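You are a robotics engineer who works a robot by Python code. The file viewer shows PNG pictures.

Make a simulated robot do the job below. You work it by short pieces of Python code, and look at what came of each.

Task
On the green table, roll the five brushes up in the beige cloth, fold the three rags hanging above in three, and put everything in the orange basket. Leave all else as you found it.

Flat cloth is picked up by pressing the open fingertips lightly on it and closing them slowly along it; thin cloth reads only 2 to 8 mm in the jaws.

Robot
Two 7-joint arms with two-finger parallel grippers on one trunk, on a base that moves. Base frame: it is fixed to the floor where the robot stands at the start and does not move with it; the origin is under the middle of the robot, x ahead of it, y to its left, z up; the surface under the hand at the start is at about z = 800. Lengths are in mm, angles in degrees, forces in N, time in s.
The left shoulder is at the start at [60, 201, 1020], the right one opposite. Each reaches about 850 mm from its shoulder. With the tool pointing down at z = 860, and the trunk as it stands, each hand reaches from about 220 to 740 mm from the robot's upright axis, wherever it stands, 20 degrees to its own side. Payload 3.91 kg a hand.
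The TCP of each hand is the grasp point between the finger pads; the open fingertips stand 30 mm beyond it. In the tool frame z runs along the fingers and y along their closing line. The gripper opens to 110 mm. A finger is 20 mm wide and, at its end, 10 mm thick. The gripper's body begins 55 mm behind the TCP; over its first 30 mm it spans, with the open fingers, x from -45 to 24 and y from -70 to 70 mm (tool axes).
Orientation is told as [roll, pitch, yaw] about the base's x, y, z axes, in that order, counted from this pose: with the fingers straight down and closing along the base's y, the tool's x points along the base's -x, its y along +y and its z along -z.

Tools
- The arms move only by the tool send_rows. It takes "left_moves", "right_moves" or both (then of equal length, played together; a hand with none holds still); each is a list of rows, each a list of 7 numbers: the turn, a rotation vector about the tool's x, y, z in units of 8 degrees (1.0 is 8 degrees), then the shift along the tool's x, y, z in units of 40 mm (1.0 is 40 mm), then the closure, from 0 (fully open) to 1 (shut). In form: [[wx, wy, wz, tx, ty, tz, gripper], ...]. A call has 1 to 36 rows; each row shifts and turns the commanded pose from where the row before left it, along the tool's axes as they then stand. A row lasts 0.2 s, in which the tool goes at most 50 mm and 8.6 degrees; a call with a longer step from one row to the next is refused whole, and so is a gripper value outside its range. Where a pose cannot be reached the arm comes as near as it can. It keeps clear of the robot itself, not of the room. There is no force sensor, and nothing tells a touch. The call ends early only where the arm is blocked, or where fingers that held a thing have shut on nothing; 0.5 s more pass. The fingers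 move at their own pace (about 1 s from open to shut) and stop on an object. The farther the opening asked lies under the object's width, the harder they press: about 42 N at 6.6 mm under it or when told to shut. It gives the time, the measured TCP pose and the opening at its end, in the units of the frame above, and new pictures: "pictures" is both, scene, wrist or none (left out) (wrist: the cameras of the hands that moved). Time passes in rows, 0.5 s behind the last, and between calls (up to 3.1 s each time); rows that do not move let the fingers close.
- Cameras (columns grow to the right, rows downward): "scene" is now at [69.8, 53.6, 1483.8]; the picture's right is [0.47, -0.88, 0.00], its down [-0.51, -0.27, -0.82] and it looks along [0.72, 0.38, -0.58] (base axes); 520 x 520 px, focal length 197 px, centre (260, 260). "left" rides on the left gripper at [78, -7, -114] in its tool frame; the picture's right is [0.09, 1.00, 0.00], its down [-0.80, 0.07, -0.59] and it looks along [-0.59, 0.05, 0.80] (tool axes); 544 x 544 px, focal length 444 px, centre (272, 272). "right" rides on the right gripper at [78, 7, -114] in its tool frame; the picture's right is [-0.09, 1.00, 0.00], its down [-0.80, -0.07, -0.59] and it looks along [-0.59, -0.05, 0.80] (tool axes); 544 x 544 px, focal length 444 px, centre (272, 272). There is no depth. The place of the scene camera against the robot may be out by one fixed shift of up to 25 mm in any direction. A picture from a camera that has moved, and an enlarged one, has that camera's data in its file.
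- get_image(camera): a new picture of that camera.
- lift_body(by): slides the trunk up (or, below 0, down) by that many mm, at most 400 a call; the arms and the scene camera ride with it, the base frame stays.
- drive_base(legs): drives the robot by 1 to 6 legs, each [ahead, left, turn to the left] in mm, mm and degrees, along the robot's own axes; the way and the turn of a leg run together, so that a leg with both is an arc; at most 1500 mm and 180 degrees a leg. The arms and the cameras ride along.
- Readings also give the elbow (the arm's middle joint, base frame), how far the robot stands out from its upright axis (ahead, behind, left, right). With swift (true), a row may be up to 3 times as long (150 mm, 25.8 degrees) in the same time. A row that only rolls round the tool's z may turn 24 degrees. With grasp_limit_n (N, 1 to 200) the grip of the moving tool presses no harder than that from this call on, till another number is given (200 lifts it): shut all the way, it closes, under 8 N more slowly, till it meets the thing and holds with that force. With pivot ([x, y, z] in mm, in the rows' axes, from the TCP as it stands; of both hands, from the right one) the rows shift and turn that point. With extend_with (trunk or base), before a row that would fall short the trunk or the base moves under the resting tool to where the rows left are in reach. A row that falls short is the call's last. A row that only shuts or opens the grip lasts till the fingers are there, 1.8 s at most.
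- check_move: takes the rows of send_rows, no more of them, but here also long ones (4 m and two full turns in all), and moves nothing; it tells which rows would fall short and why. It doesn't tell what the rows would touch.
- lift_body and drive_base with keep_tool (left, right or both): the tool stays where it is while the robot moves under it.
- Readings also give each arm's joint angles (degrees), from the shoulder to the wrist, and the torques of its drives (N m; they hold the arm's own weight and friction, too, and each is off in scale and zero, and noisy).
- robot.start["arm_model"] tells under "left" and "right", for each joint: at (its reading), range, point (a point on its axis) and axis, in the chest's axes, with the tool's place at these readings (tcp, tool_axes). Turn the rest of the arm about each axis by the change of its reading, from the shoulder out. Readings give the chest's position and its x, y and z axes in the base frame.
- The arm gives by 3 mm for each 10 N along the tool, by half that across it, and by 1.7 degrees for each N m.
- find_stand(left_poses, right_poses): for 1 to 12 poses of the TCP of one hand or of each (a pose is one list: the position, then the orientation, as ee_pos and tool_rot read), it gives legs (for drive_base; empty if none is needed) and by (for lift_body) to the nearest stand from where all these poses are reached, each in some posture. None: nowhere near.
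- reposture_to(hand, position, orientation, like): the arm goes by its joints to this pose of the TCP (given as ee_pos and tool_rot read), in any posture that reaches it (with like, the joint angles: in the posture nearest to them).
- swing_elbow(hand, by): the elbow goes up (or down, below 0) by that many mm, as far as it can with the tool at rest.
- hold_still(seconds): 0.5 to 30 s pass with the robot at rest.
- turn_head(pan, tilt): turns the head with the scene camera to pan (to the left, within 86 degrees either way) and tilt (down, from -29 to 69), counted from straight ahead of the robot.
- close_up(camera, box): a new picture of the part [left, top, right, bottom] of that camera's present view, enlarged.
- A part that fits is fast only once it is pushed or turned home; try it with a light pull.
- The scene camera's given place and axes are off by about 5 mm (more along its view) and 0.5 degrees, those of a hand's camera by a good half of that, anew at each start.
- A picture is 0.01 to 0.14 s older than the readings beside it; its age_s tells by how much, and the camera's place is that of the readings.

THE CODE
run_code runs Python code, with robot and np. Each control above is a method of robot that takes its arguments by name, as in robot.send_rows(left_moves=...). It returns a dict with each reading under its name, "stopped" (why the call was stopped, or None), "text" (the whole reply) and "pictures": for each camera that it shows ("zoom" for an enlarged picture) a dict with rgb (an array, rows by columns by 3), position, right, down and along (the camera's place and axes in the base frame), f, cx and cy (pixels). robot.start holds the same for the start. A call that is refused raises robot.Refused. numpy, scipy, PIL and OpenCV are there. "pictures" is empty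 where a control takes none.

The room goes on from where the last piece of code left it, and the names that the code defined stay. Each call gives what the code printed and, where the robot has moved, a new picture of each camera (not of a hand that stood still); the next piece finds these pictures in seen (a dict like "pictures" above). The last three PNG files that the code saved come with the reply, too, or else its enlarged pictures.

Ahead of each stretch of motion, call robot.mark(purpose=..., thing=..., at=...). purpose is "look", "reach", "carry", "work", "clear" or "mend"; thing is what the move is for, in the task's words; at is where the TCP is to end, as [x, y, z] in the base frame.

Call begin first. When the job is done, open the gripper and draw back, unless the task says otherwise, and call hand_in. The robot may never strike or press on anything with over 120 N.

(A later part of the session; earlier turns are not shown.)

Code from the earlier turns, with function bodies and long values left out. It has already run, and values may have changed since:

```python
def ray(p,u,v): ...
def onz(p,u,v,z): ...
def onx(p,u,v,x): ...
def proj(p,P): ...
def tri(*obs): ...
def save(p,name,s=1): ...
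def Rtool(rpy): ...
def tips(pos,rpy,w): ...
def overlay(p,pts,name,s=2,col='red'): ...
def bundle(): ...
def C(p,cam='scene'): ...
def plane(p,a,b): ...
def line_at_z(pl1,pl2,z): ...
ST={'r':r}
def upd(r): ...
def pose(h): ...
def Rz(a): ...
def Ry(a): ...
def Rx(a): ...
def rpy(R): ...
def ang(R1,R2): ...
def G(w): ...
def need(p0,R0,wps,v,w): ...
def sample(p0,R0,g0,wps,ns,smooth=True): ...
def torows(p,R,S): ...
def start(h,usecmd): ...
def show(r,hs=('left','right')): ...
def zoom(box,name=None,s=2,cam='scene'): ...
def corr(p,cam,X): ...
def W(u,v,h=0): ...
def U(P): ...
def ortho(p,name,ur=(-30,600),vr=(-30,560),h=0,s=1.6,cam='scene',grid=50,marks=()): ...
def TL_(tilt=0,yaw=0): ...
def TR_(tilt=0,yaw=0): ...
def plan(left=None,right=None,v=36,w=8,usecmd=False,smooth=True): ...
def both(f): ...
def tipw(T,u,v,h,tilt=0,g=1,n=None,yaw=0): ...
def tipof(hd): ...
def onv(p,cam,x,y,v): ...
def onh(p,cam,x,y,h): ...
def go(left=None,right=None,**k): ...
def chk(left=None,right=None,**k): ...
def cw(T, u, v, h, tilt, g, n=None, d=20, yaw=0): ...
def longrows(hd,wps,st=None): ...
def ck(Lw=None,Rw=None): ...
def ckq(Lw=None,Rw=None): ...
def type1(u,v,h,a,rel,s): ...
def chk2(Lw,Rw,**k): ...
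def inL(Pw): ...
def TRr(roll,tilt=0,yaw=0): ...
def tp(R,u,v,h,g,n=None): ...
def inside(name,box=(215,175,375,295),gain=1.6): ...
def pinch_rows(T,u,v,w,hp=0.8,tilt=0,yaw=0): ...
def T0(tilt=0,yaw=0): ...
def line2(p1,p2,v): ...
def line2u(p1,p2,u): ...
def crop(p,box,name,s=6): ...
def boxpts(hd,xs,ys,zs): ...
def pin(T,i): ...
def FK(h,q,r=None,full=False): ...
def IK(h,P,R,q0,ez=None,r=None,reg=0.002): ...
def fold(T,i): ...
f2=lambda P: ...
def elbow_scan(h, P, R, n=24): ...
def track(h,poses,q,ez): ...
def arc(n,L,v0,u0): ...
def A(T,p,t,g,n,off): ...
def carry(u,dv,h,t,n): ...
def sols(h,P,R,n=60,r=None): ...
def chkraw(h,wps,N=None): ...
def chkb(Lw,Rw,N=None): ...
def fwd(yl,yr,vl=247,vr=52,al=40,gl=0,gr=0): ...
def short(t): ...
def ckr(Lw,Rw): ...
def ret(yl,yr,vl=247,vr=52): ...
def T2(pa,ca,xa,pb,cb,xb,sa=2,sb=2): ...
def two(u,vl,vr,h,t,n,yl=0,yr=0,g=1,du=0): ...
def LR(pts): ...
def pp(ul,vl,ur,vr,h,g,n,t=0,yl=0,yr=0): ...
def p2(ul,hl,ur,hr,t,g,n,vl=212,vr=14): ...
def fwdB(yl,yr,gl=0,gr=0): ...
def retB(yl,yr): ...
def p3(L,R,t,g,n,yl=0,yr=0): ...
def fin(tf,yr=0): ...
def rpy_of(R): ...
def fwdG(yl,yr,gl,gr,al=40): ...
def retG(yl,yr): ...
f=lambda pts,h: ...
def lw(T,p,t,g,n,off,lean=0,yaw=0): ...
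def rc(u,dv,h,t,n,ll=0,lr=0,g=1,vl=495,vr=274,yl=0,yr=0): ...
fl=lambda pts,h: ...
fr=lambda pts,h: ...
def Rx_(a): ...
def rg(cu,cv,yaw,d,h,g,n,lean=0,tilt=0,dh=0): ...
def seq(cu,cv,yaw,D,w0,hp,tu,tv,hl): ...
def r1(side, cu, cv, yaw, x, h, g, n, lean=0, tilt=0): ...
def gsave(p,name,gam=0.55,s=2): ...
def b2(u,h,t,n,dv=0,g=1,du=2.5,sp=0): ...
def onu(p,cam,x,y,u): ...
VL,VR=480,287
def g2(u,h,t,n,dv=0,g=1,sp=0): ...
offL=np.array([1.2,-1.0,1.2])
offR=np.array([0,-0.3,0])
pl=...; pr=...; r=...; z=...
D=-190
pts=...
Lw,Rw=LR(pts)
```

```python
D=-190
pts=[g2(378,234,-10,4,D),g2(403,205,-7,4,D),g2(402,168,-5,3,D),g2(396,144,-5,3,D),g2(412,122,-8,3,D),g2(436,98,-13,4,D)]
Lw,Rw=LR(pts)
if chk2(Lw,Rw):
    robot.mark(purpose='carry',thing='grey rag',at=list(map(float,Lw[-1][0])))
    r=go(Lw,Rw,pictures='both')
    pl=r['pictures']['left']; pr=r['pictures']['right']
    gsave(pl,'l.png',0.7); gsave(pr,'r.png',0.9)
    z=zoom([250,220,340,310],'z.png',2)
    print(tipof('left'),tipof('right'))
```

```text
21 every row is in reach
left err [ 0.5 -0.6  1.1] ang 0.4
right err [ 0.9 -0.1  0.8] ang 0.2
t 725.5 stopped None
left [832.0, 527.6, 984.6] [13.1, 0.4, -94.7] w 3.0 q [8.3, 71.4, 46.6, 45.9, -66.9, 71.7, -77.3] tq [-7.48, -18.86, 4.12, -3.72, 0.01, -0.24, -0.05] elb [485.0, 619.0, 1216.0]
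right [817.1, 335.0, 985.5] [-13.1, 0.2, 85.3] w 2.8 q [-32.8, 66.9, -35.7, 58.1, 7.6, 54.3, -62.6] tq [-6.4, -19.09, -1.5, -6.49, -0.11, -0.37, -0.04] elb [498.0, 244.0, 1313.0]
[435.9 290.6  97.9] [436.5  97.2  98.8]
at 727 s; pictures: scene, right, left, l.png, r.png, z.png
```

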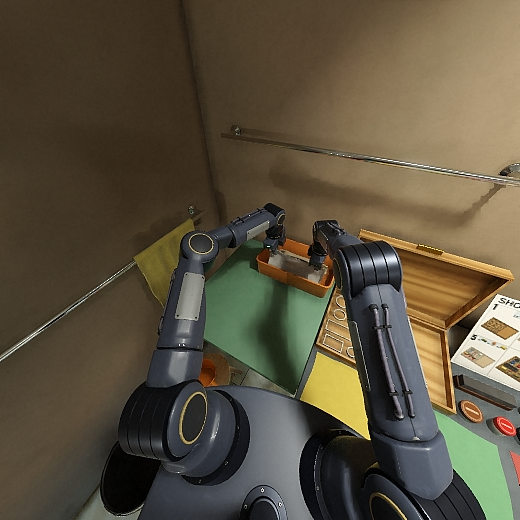

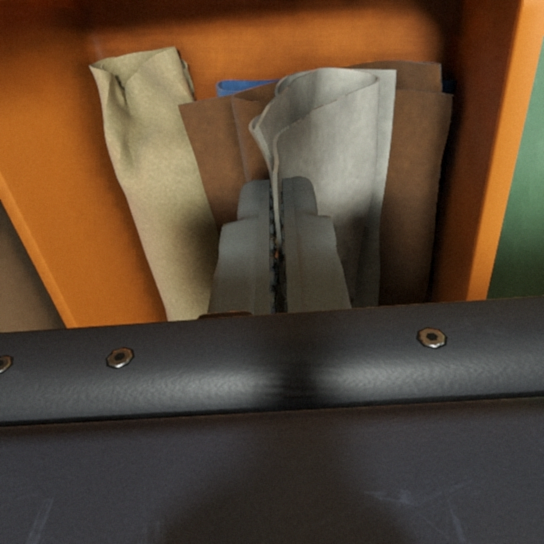

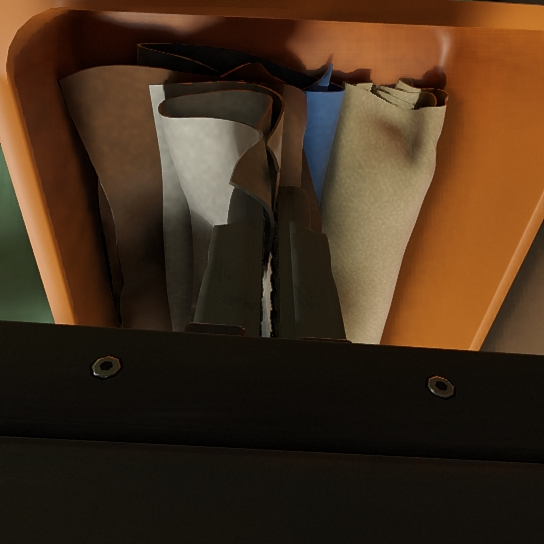

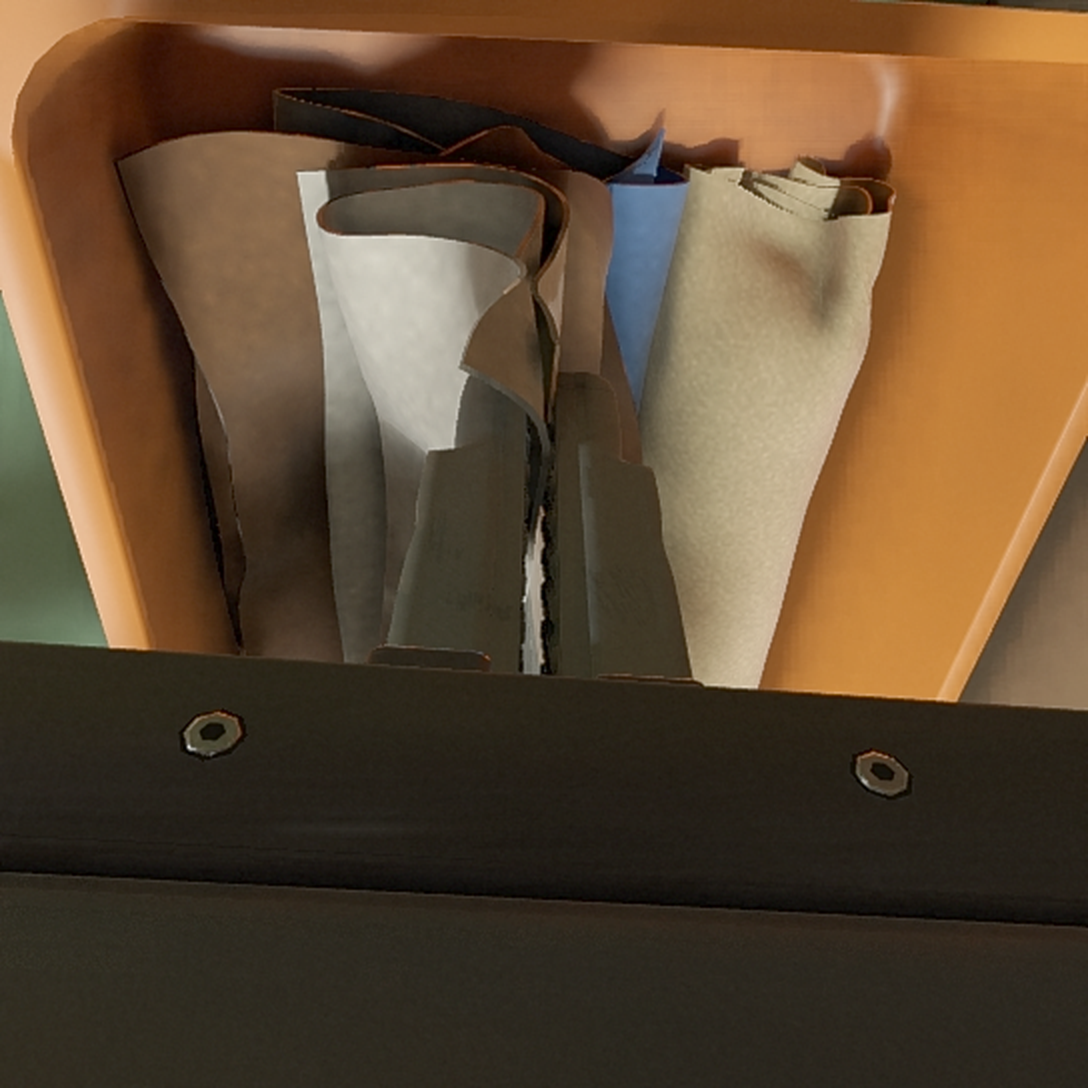

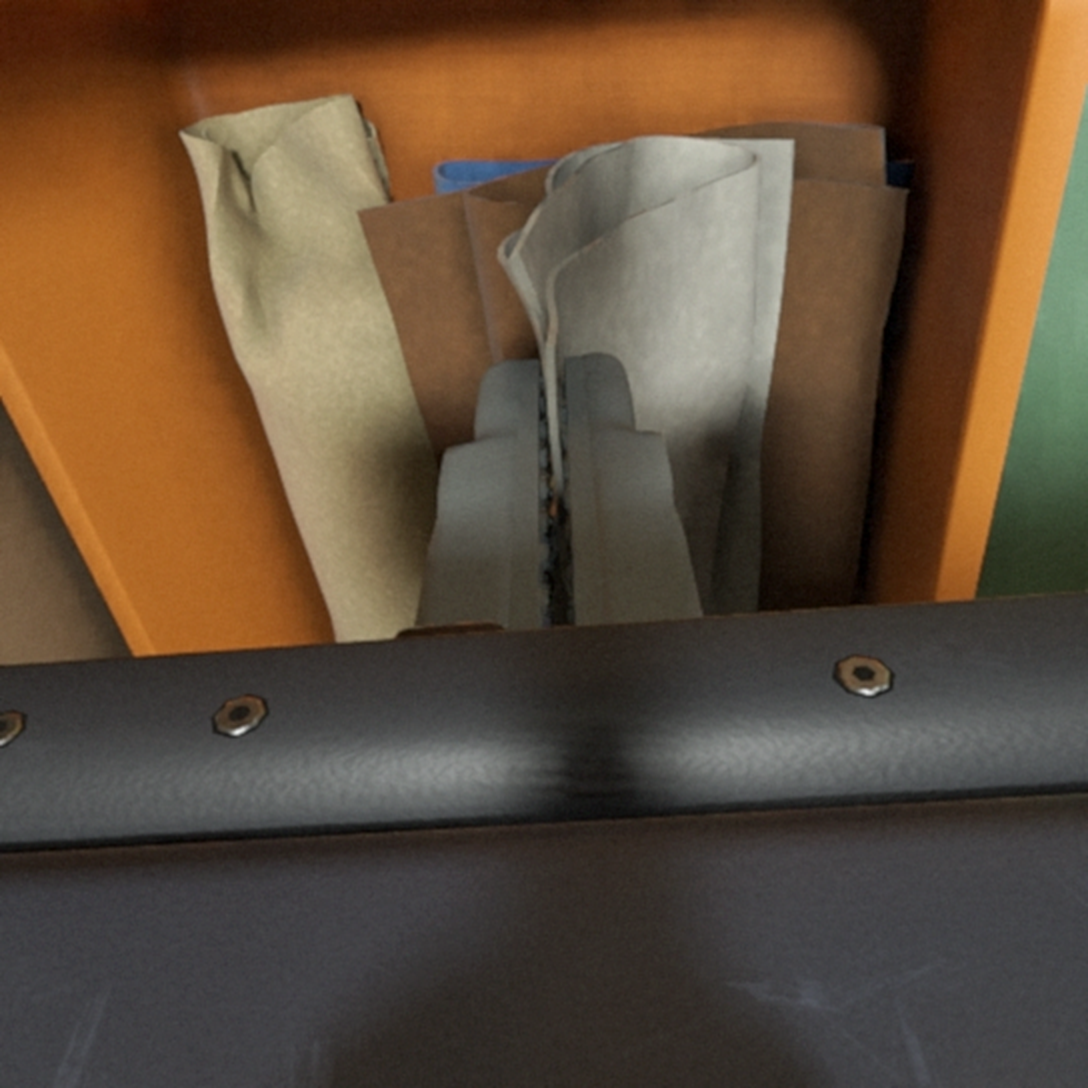

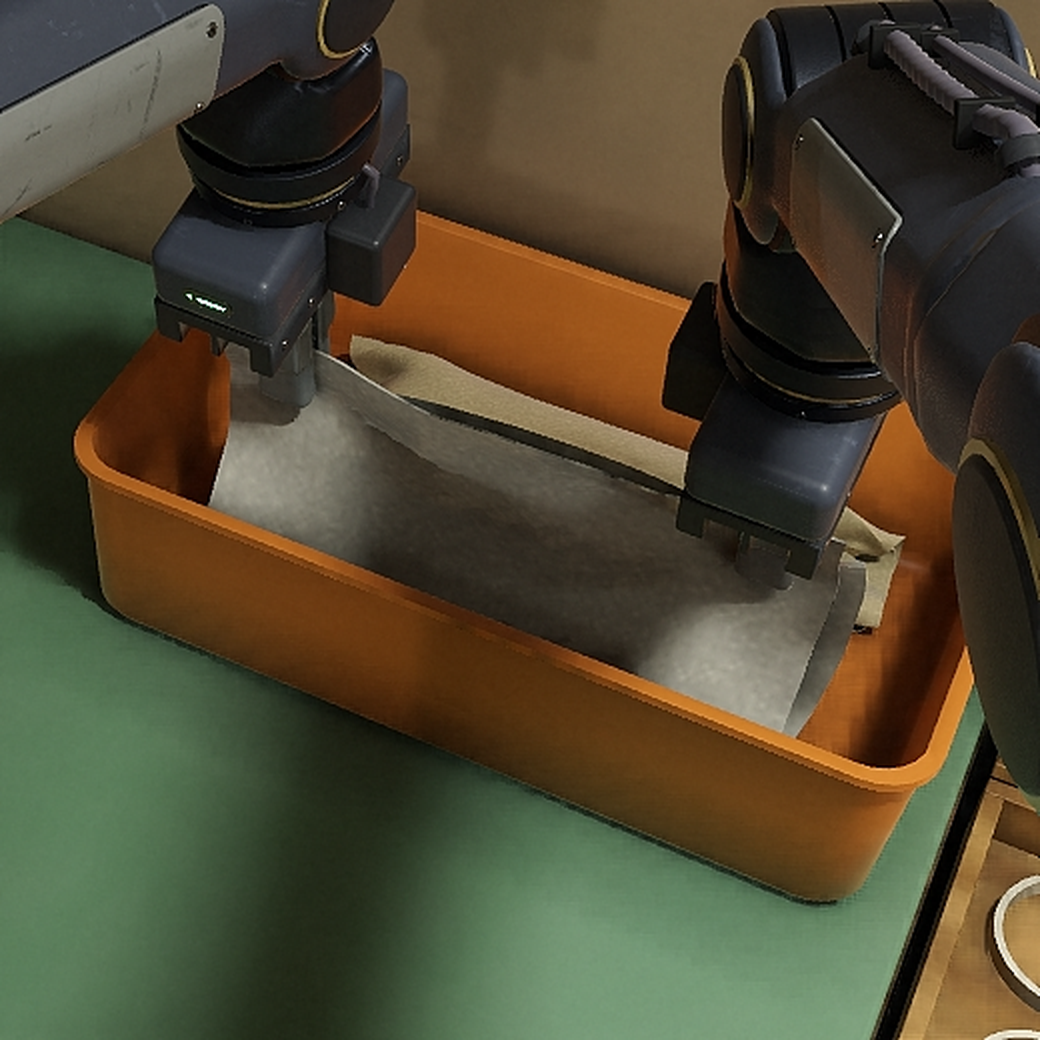

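```python
print('L hem',fl([(298,172),(322,350),(340,650)],26),'loop',fl([(318,215),(380,430)],32))
print('R hem',fr([(793,140),(775,350),(760,600)],26),'loop',fr([(758,160)],32))
print(T2(z,'scene',(903,537),pr,'right',(180,132)),T2(z,'scene',(353,336),pl,'left',(895,185)))
pts=[g2(470,70,-21,5,D),g2(503,48,-29,6,D)]
Lw,Rw=LR(pts); print(ckr(Lw,Rw))
g=G(15)
pts2=pts+[g2(505,48,-30,4,D,g),g2(517,55,-33,3,D,g),g2(530,60,-37,3,D,g),g2(520,95,-35,3,D,g),g2(470,130,-25,4,D,G(30))]
print(ckr(*LR(pts2)))
```

```text
L hem [[398.0, 314.0], [401.0, 273.0], [400.0, 175.0]] loop [[402.0, 307.0], [413.0, 254.0]]
R hem [[398.0, 70.0], [399.0, 118.0], [398.0, 199.0]] loop [[405.0, 72.0]]
(array([543.5,  61.4,  28.3]), [0.2, 0.2]) (array([546.9, 312.6,  21.1]), [1.6, 1.6])
(11, 'every row is in reach')
(28, 'every row is in reach')
at 728 s; pictures: scene
```

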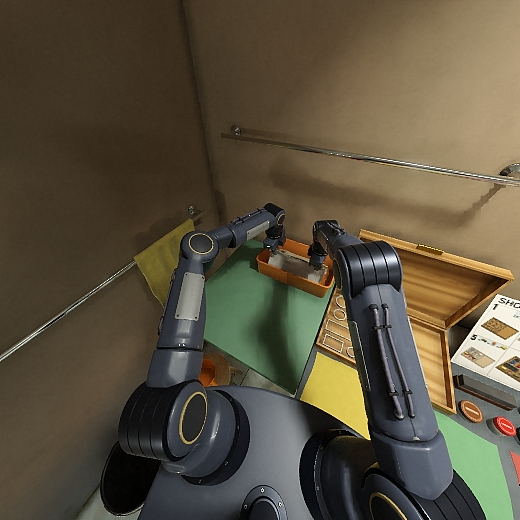

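```python
pts=[g2(472,70,-21,5,D),g2(504,46,-29,6,D)]
Lw,Rw=LR(pts)
robot.mark(purpose='carry',thing='grey rag',at=list(map(float,Lw[-1][0])))
r=go(Lw,Rw,pictures='both')
pl=r['pictures']['left']; pr=r['pictures']['right']
gsave(pl,'l.png',0.7); gsave(pr,'r.png',0.9)
z=zoom([250,220,340,310],'z.png',2)
print(tipof('left'),tipof('right'))
```

```text
left err [-0.4 -0.8  1.6] ang 0.2
right err [ 0.3 -0.1  1. ] ang 0.3
t 731.1 stopped None
left [891.1, 522.6, 930.1] [29.1, 0.1, -94.7] w 3.0 q [10.0, 78.8, 45.7, 44.0, -74.8, 50.2, -74.8] tq [-7.01, -19.81, 4.05, -2.91, -0.13, -0.6, -0.06] elb [495.0, 616.0, 1173.0]
right [876.5, 330.2, 930.7] [-28.7, 0.1, 85.3] w 2.8 q [-31.7, 76.3, -41.2, 56.7, 7.4, 34.3, -59.2] tq [-6.54, -19.66, -2.42, -6.46, -0.19, -0.56, -0.04] elb [512.0, 269.0, 1265.0]
[503.  290.2  46.4] [503.7  97.2  46.9]
at 731 s; pictures: scene, right, left, l.png, r.png, z.png
```

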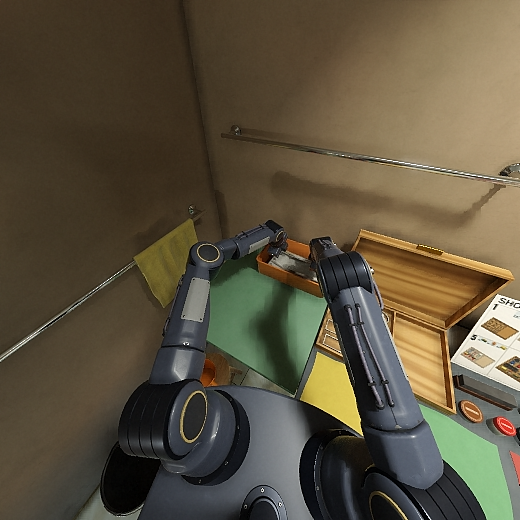

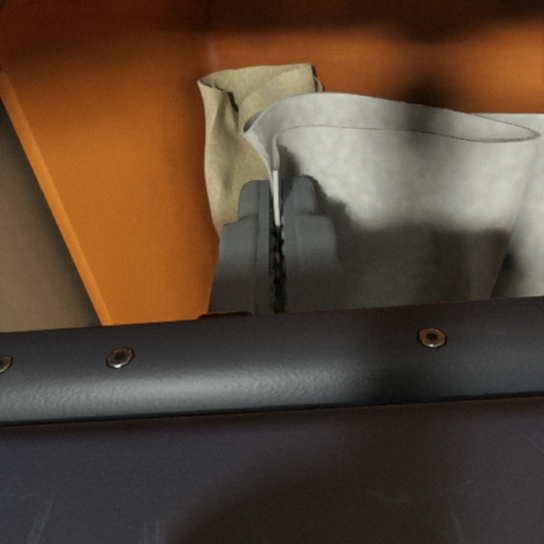

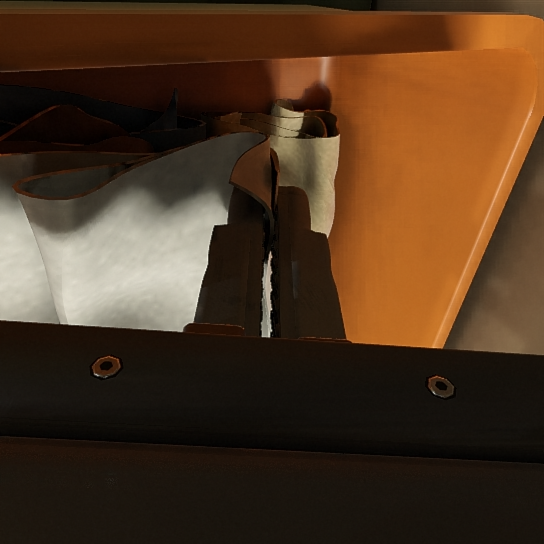

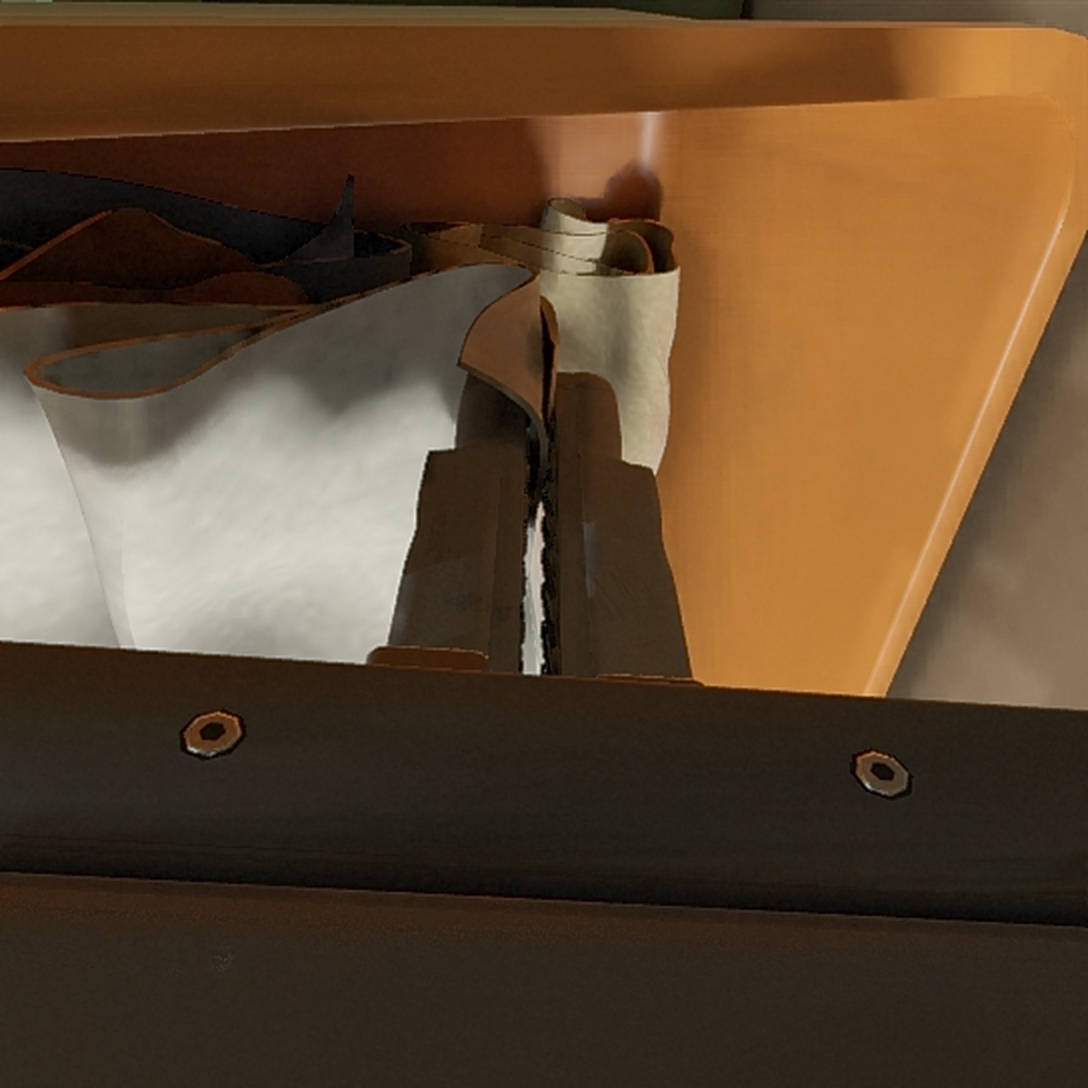

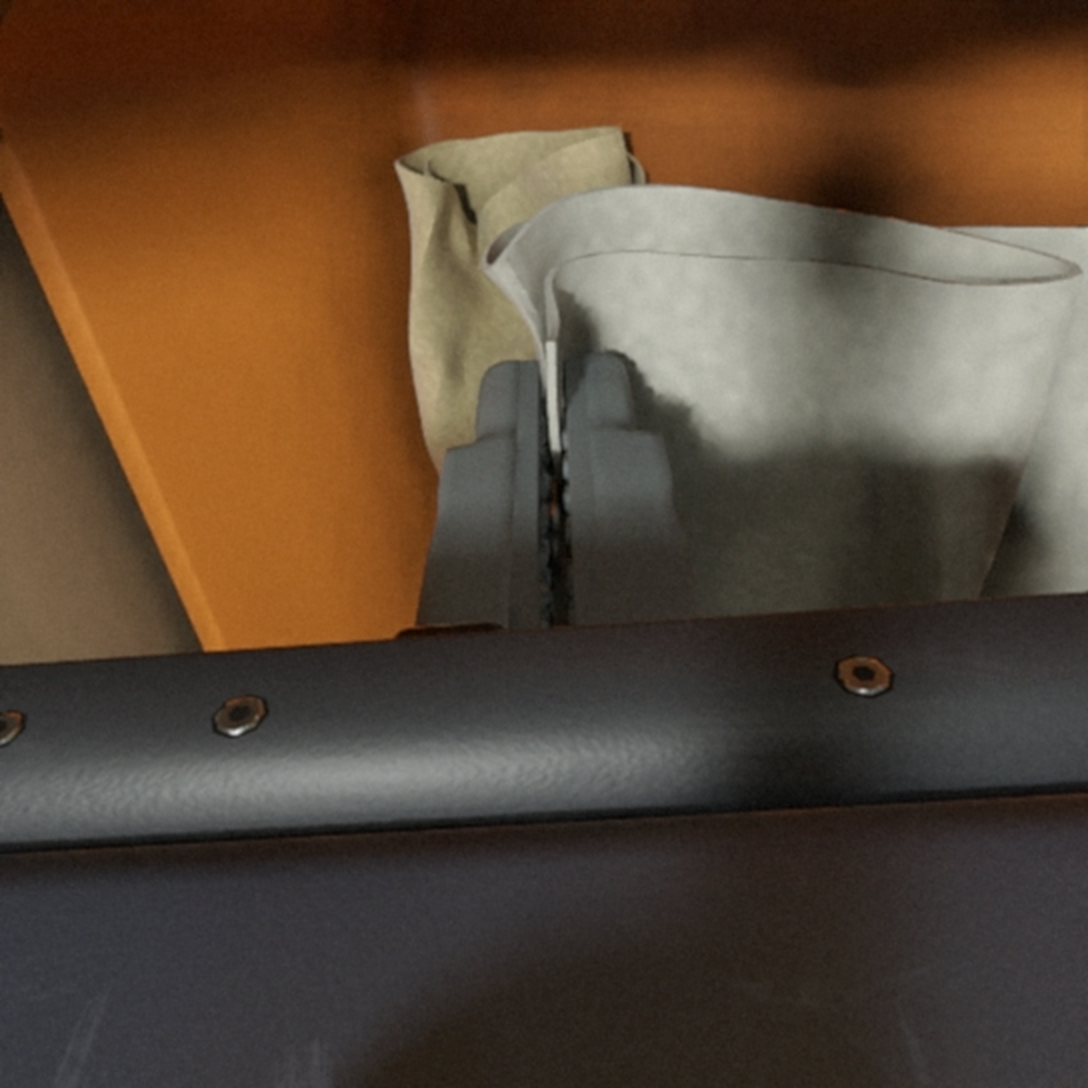

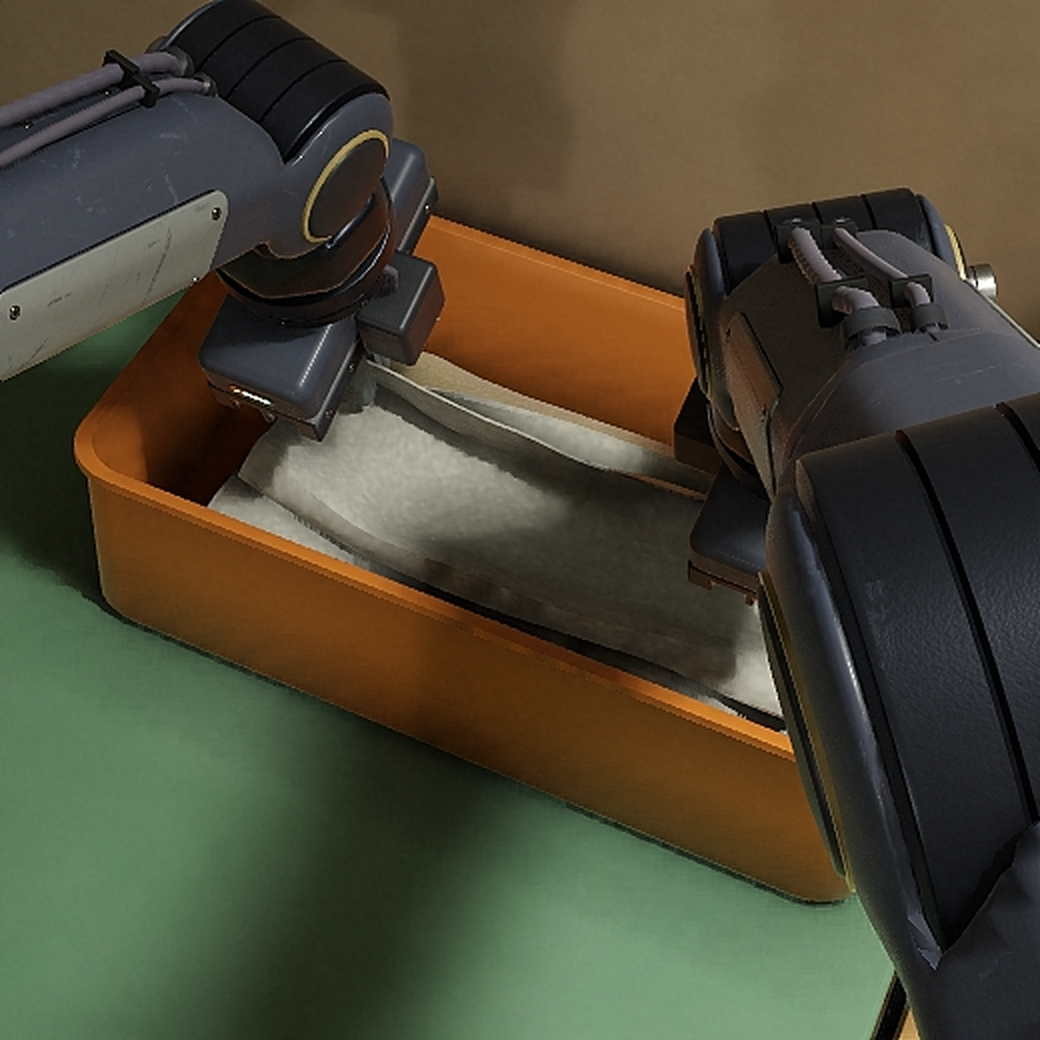

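```python
g=G(17)
pts=[g2(506,50,-30,4,D,g),g2(518,54,-33,3,D,g),g2(531,57,-37,4,D,g),g2(524,88,-36,3,D,g),g2(470,135,-25,5,D,G(45))]
Lw,Rw=LR(pts)
if chk2(Lw,Rw):
    robot.mark(purpose='clear',thing='grey rag',at=list(map(float,Lw[-1][0])))
    r=go(Lw,Rw,pictures='both')
    pl=r['pictures']['left']; pr=r['pictures']['right']
    gsave(pl,'l.png',0.7); gsave(pr,'r.png',0.9)
    z=zoom([250,220,340,310],'z.png',2)
    print(tipof('left'),tipof('right'))
```

```text
19 every row is in reach
left err [-0.6 -1.1  1.4] ang 0.3
right err [-0.3  0.4  0.6] ang 0.1
t 735.5 stopped None
left [858.9, 524.8, 1019.9] [25.2, 0.2, -94.7] w 44.4 q [9.9, 68.0, 48.3, 50.6, -70.6, 61.2, -73.8] tq [-7.35, -18.6, 4.68, -3.46, -0.02, -0.42, -0.04] elb [474.0, 630.0, 1231.0]
right [843.9, 333.2, 1020.3] [-24.9, 0.1, 85.4] w 44.4 q [-36.9, 65.1, -40.7, 61.0, 5.3, 44.9, -60.4] tq [-6.03, -17.9, -1.67, -7.16, -0.09, -0.36, -0.08] elb [480.0, 252.0, 1327.0]
[468.9 289.9 135.3] [469.2  97.6 135.6]
at 735 s; pictures: scene, right, left, l.png, r.png, z.png
```

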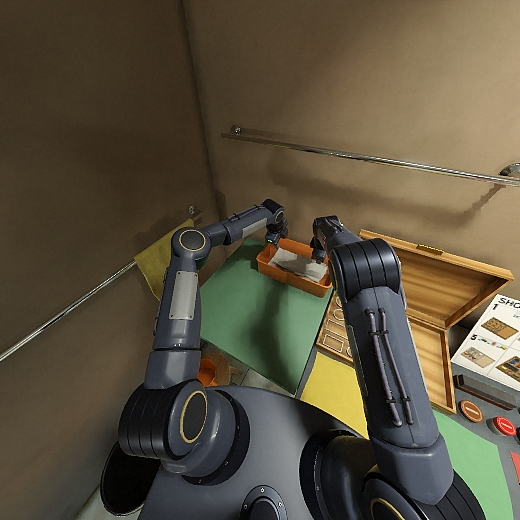

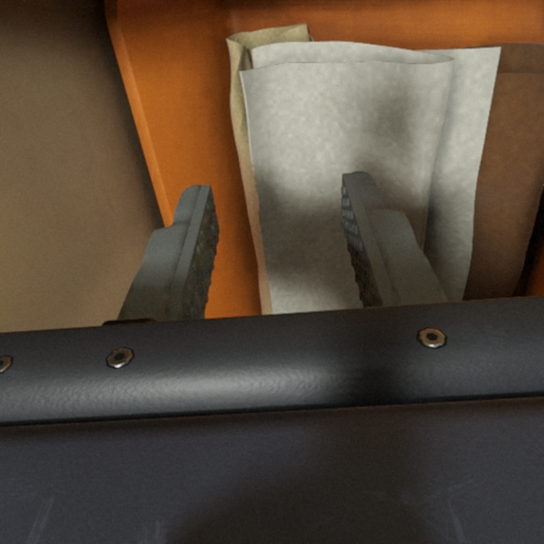

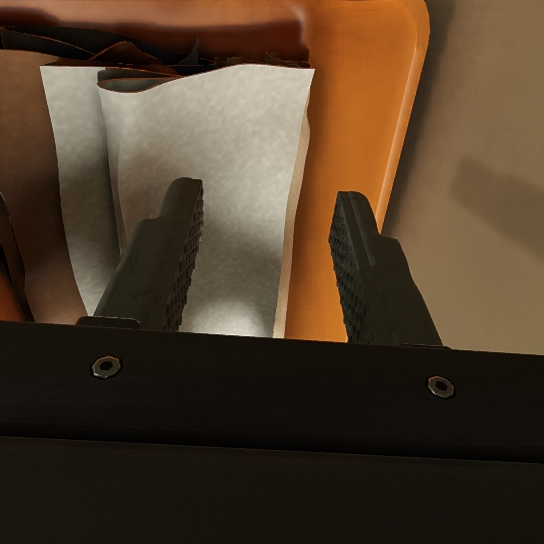

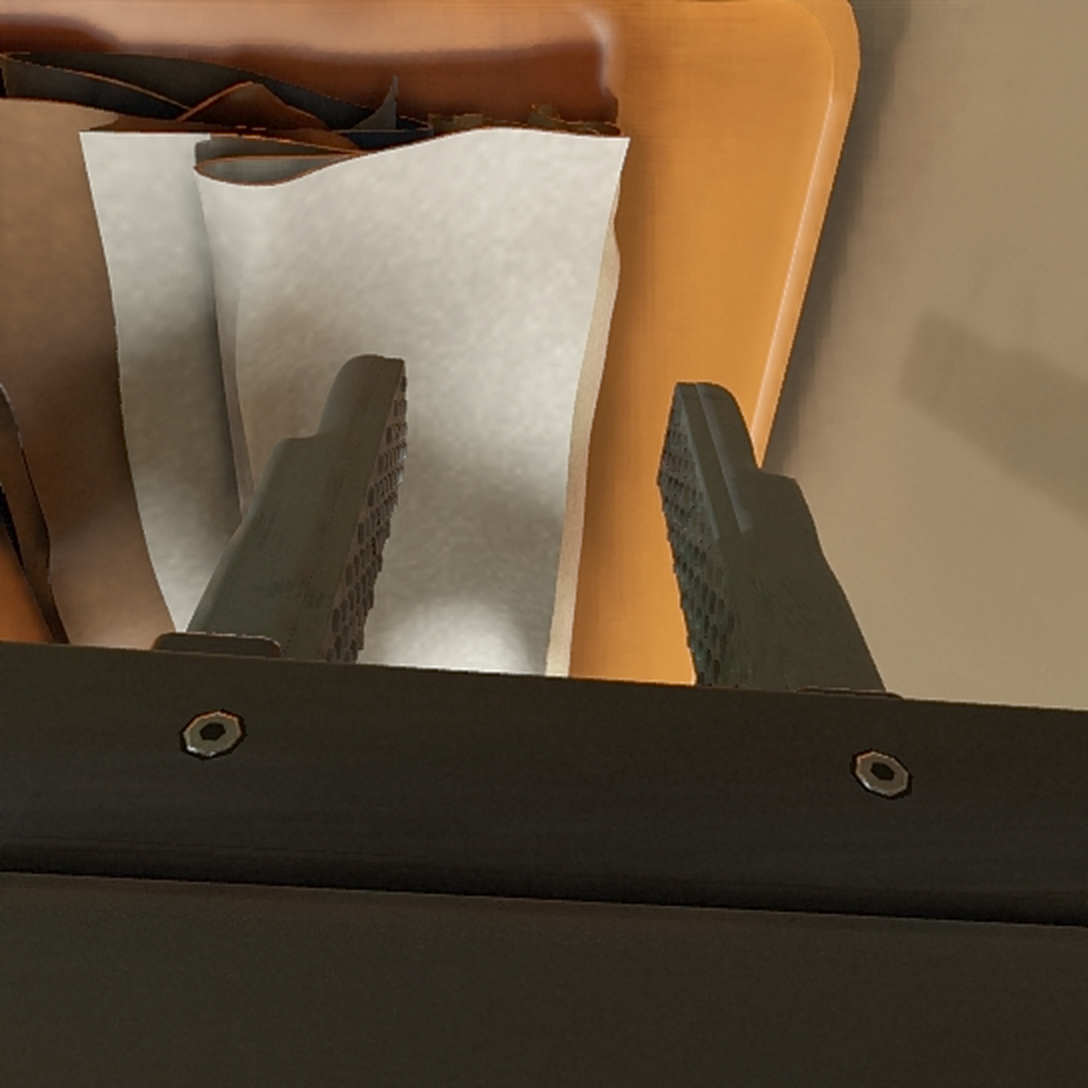

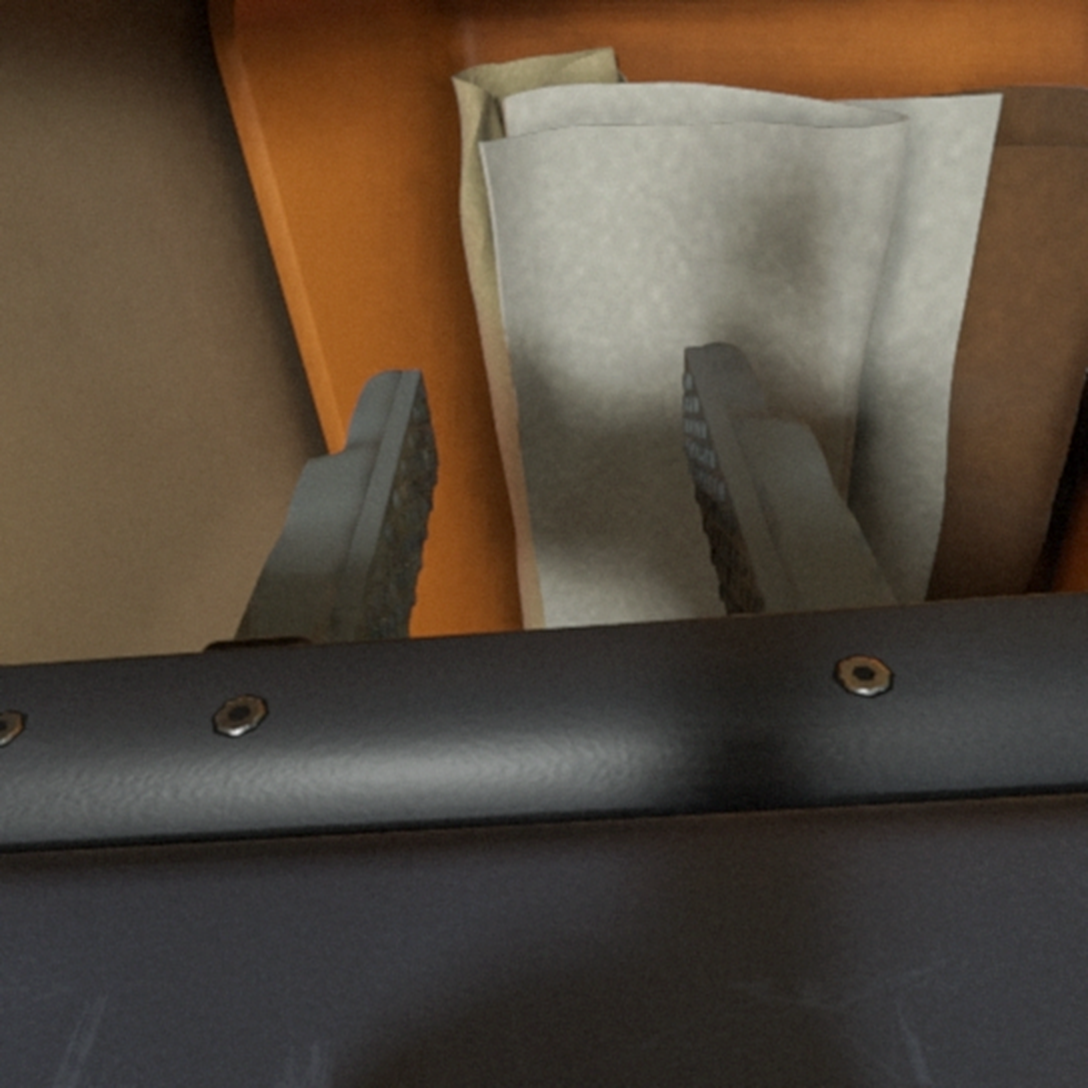

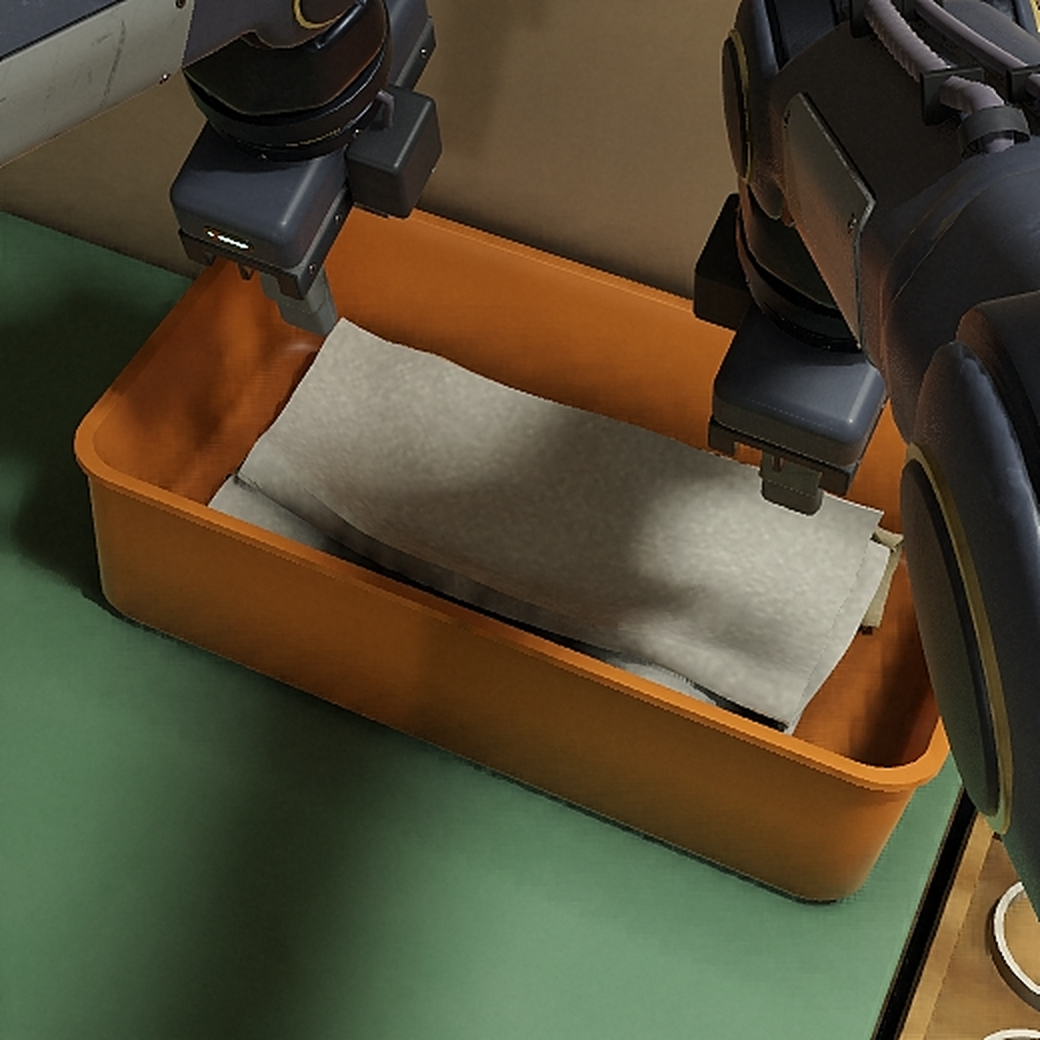

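```python
zl=zoom([0,0,330,200],cam='left');gsave(zl,'zl.png',0.5)
Lw=[lw(TL_,(380,305,170),-14,G(80),4,offL),lw(TL_,(215,350,200),0,0,7,offL)]
Rw=[lw(TR_,(375,92,170),-14,G(80),4,offR),lw(TR_,(210,70,200),0,0,7,offR)]
if chk2(Lw,Rw):
    robot.mark(purpose='clear',thing='orange basket',at=list(map(float,Lw[-1][0])))
    r=go(Lw,Rw,pictures='both',grasp_limit_n=200)
    z=zoom([250,220,340,310],'z.png',2)
    s=robot.get_image(camera='scene')['pictures']['scene']; save(s,'s.png',2)
    print(tipof('left'),tipof('right'))
```

```text
11 every row is in reach
left err [-1.2 -1.2  0.7] ang 0.3
right err [0.  0.5 0.1] ang 0.3
t 738.1 stopped None
left [621.1, 604.0, 1087.0] [0.3, 0.1, -94.7] w 109.9 q [33.3, 39.7, 56.5, 86.0, -52.0, 82.3, -74.0] tq [-4.52, -14.26, 5.02, -4.26, 0.1, 0.03, -0.08] elb [329.0, 711.0, 1334.0]
right [596.0, 326.2, 1087.6] [-0.1, 0.3, 85.4] w 109.9 q [-59.1, 39.3, -41.1, 94.6, 6.7, 62.2, -55.2] tq [-3.18, -10.08, -0.72, -6.65, 0.01, 0.11, -0.04] elb [354.0, 187.0, 1439.0]
[212.9 349.7 199.5] [210.1  70.6 200.1]
at 738 s; pictures: scene, right, left, zl.png, z.png, s.png
```

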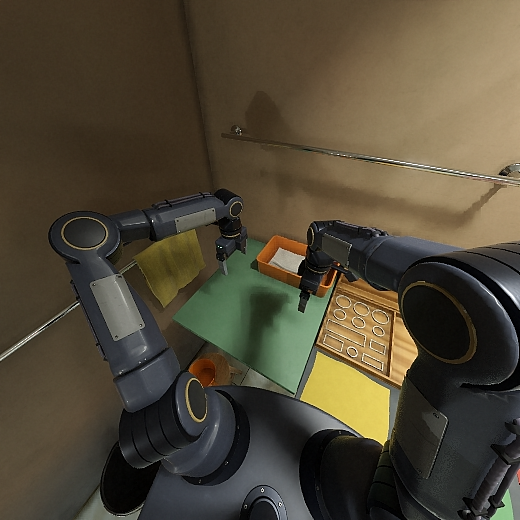

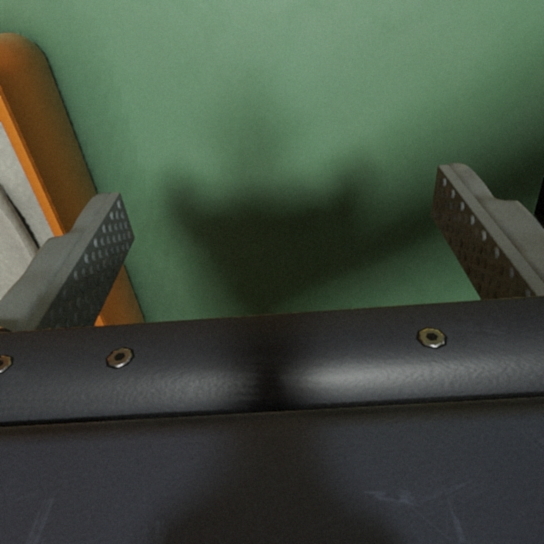

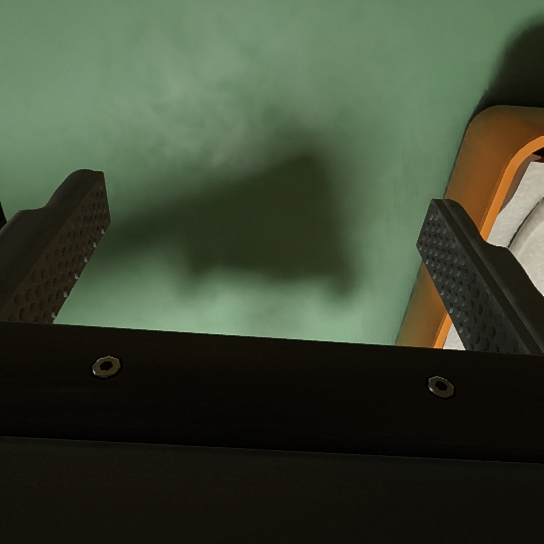

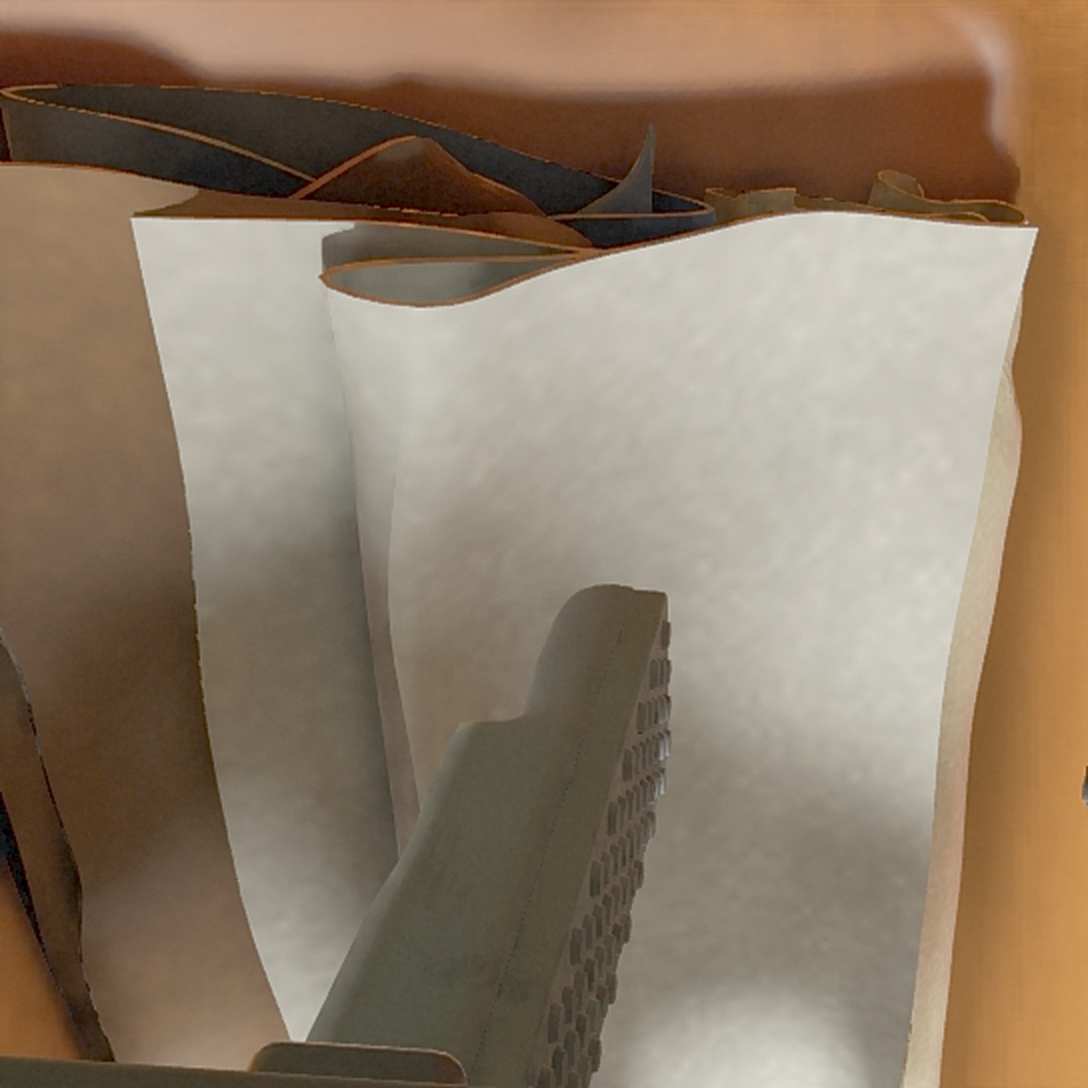

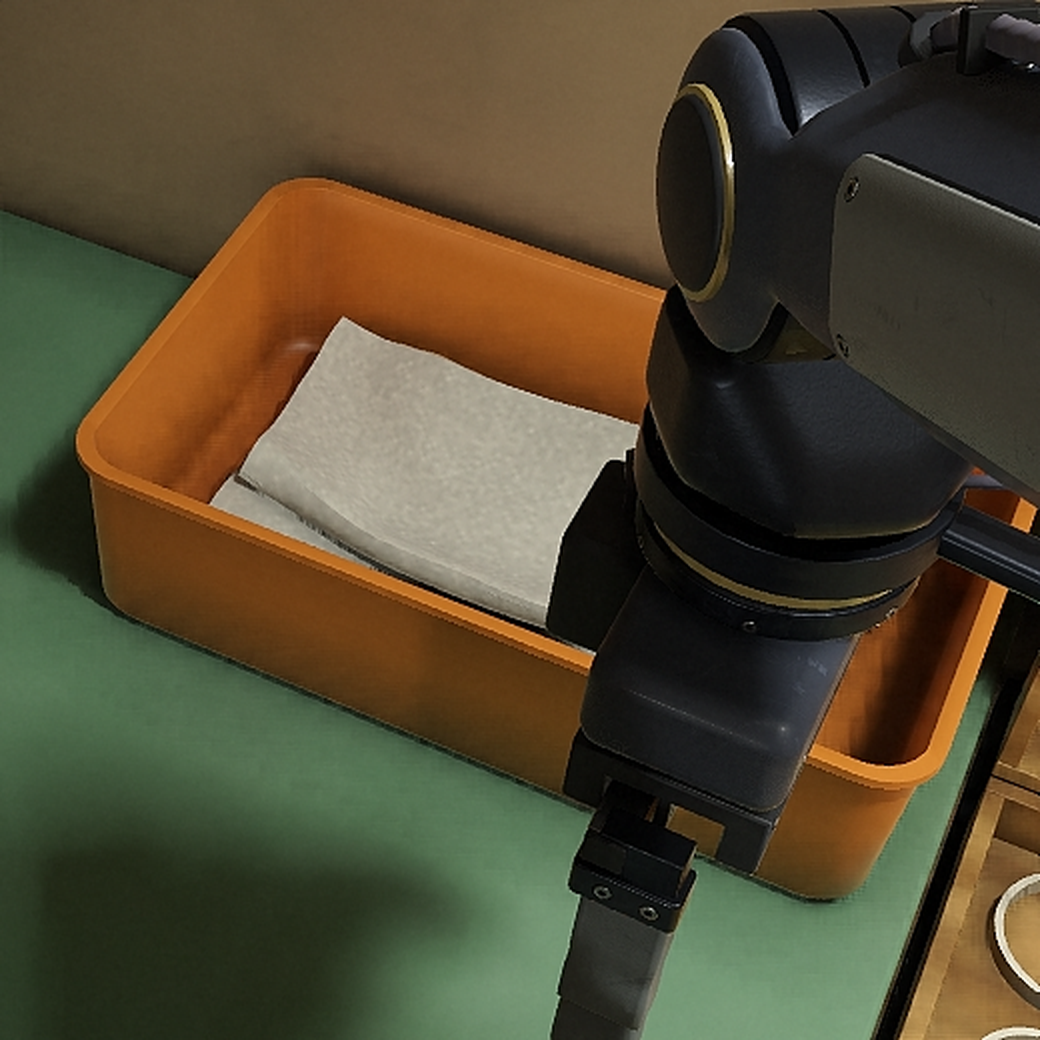

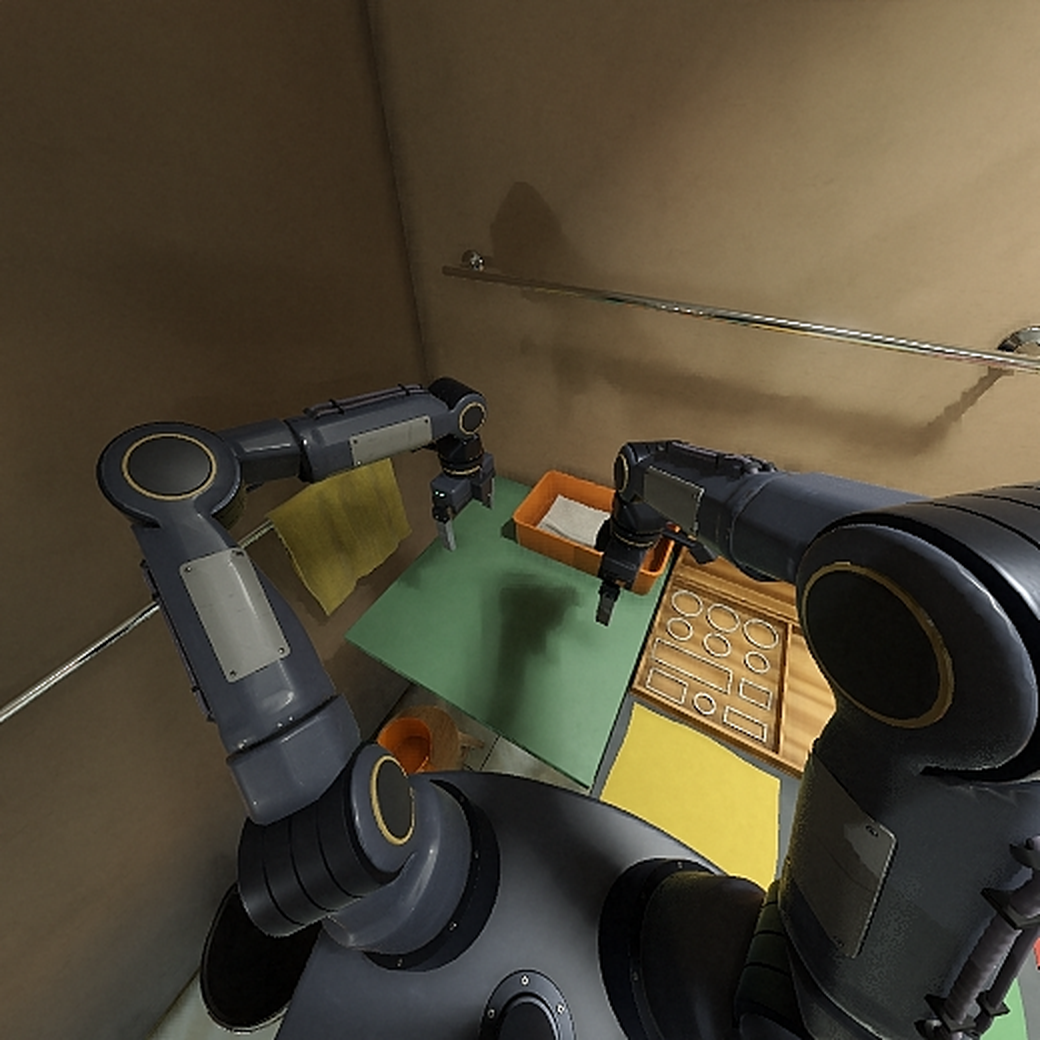

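```python
s0=dict(robot.start['pictures']['scene'])
save(s0,'s0.png',2)
try:
    s0['hd']=0.0
    a=ortho(s0,'a0.png',ur=(-150,650),vr=(-700,620),h=0,s=0.8,grid=100)
    s['hd']=ST['r']['robot x, y, heading'][2]
    b=ortho(s,'a1.png',ur=(-150,650),vr=(-700,620),h=0,s=0.8,grid=100)
except Exception as e: print(e)
```

```text
at 738 s; pictures: s0.png, a0.png, a1.png
```

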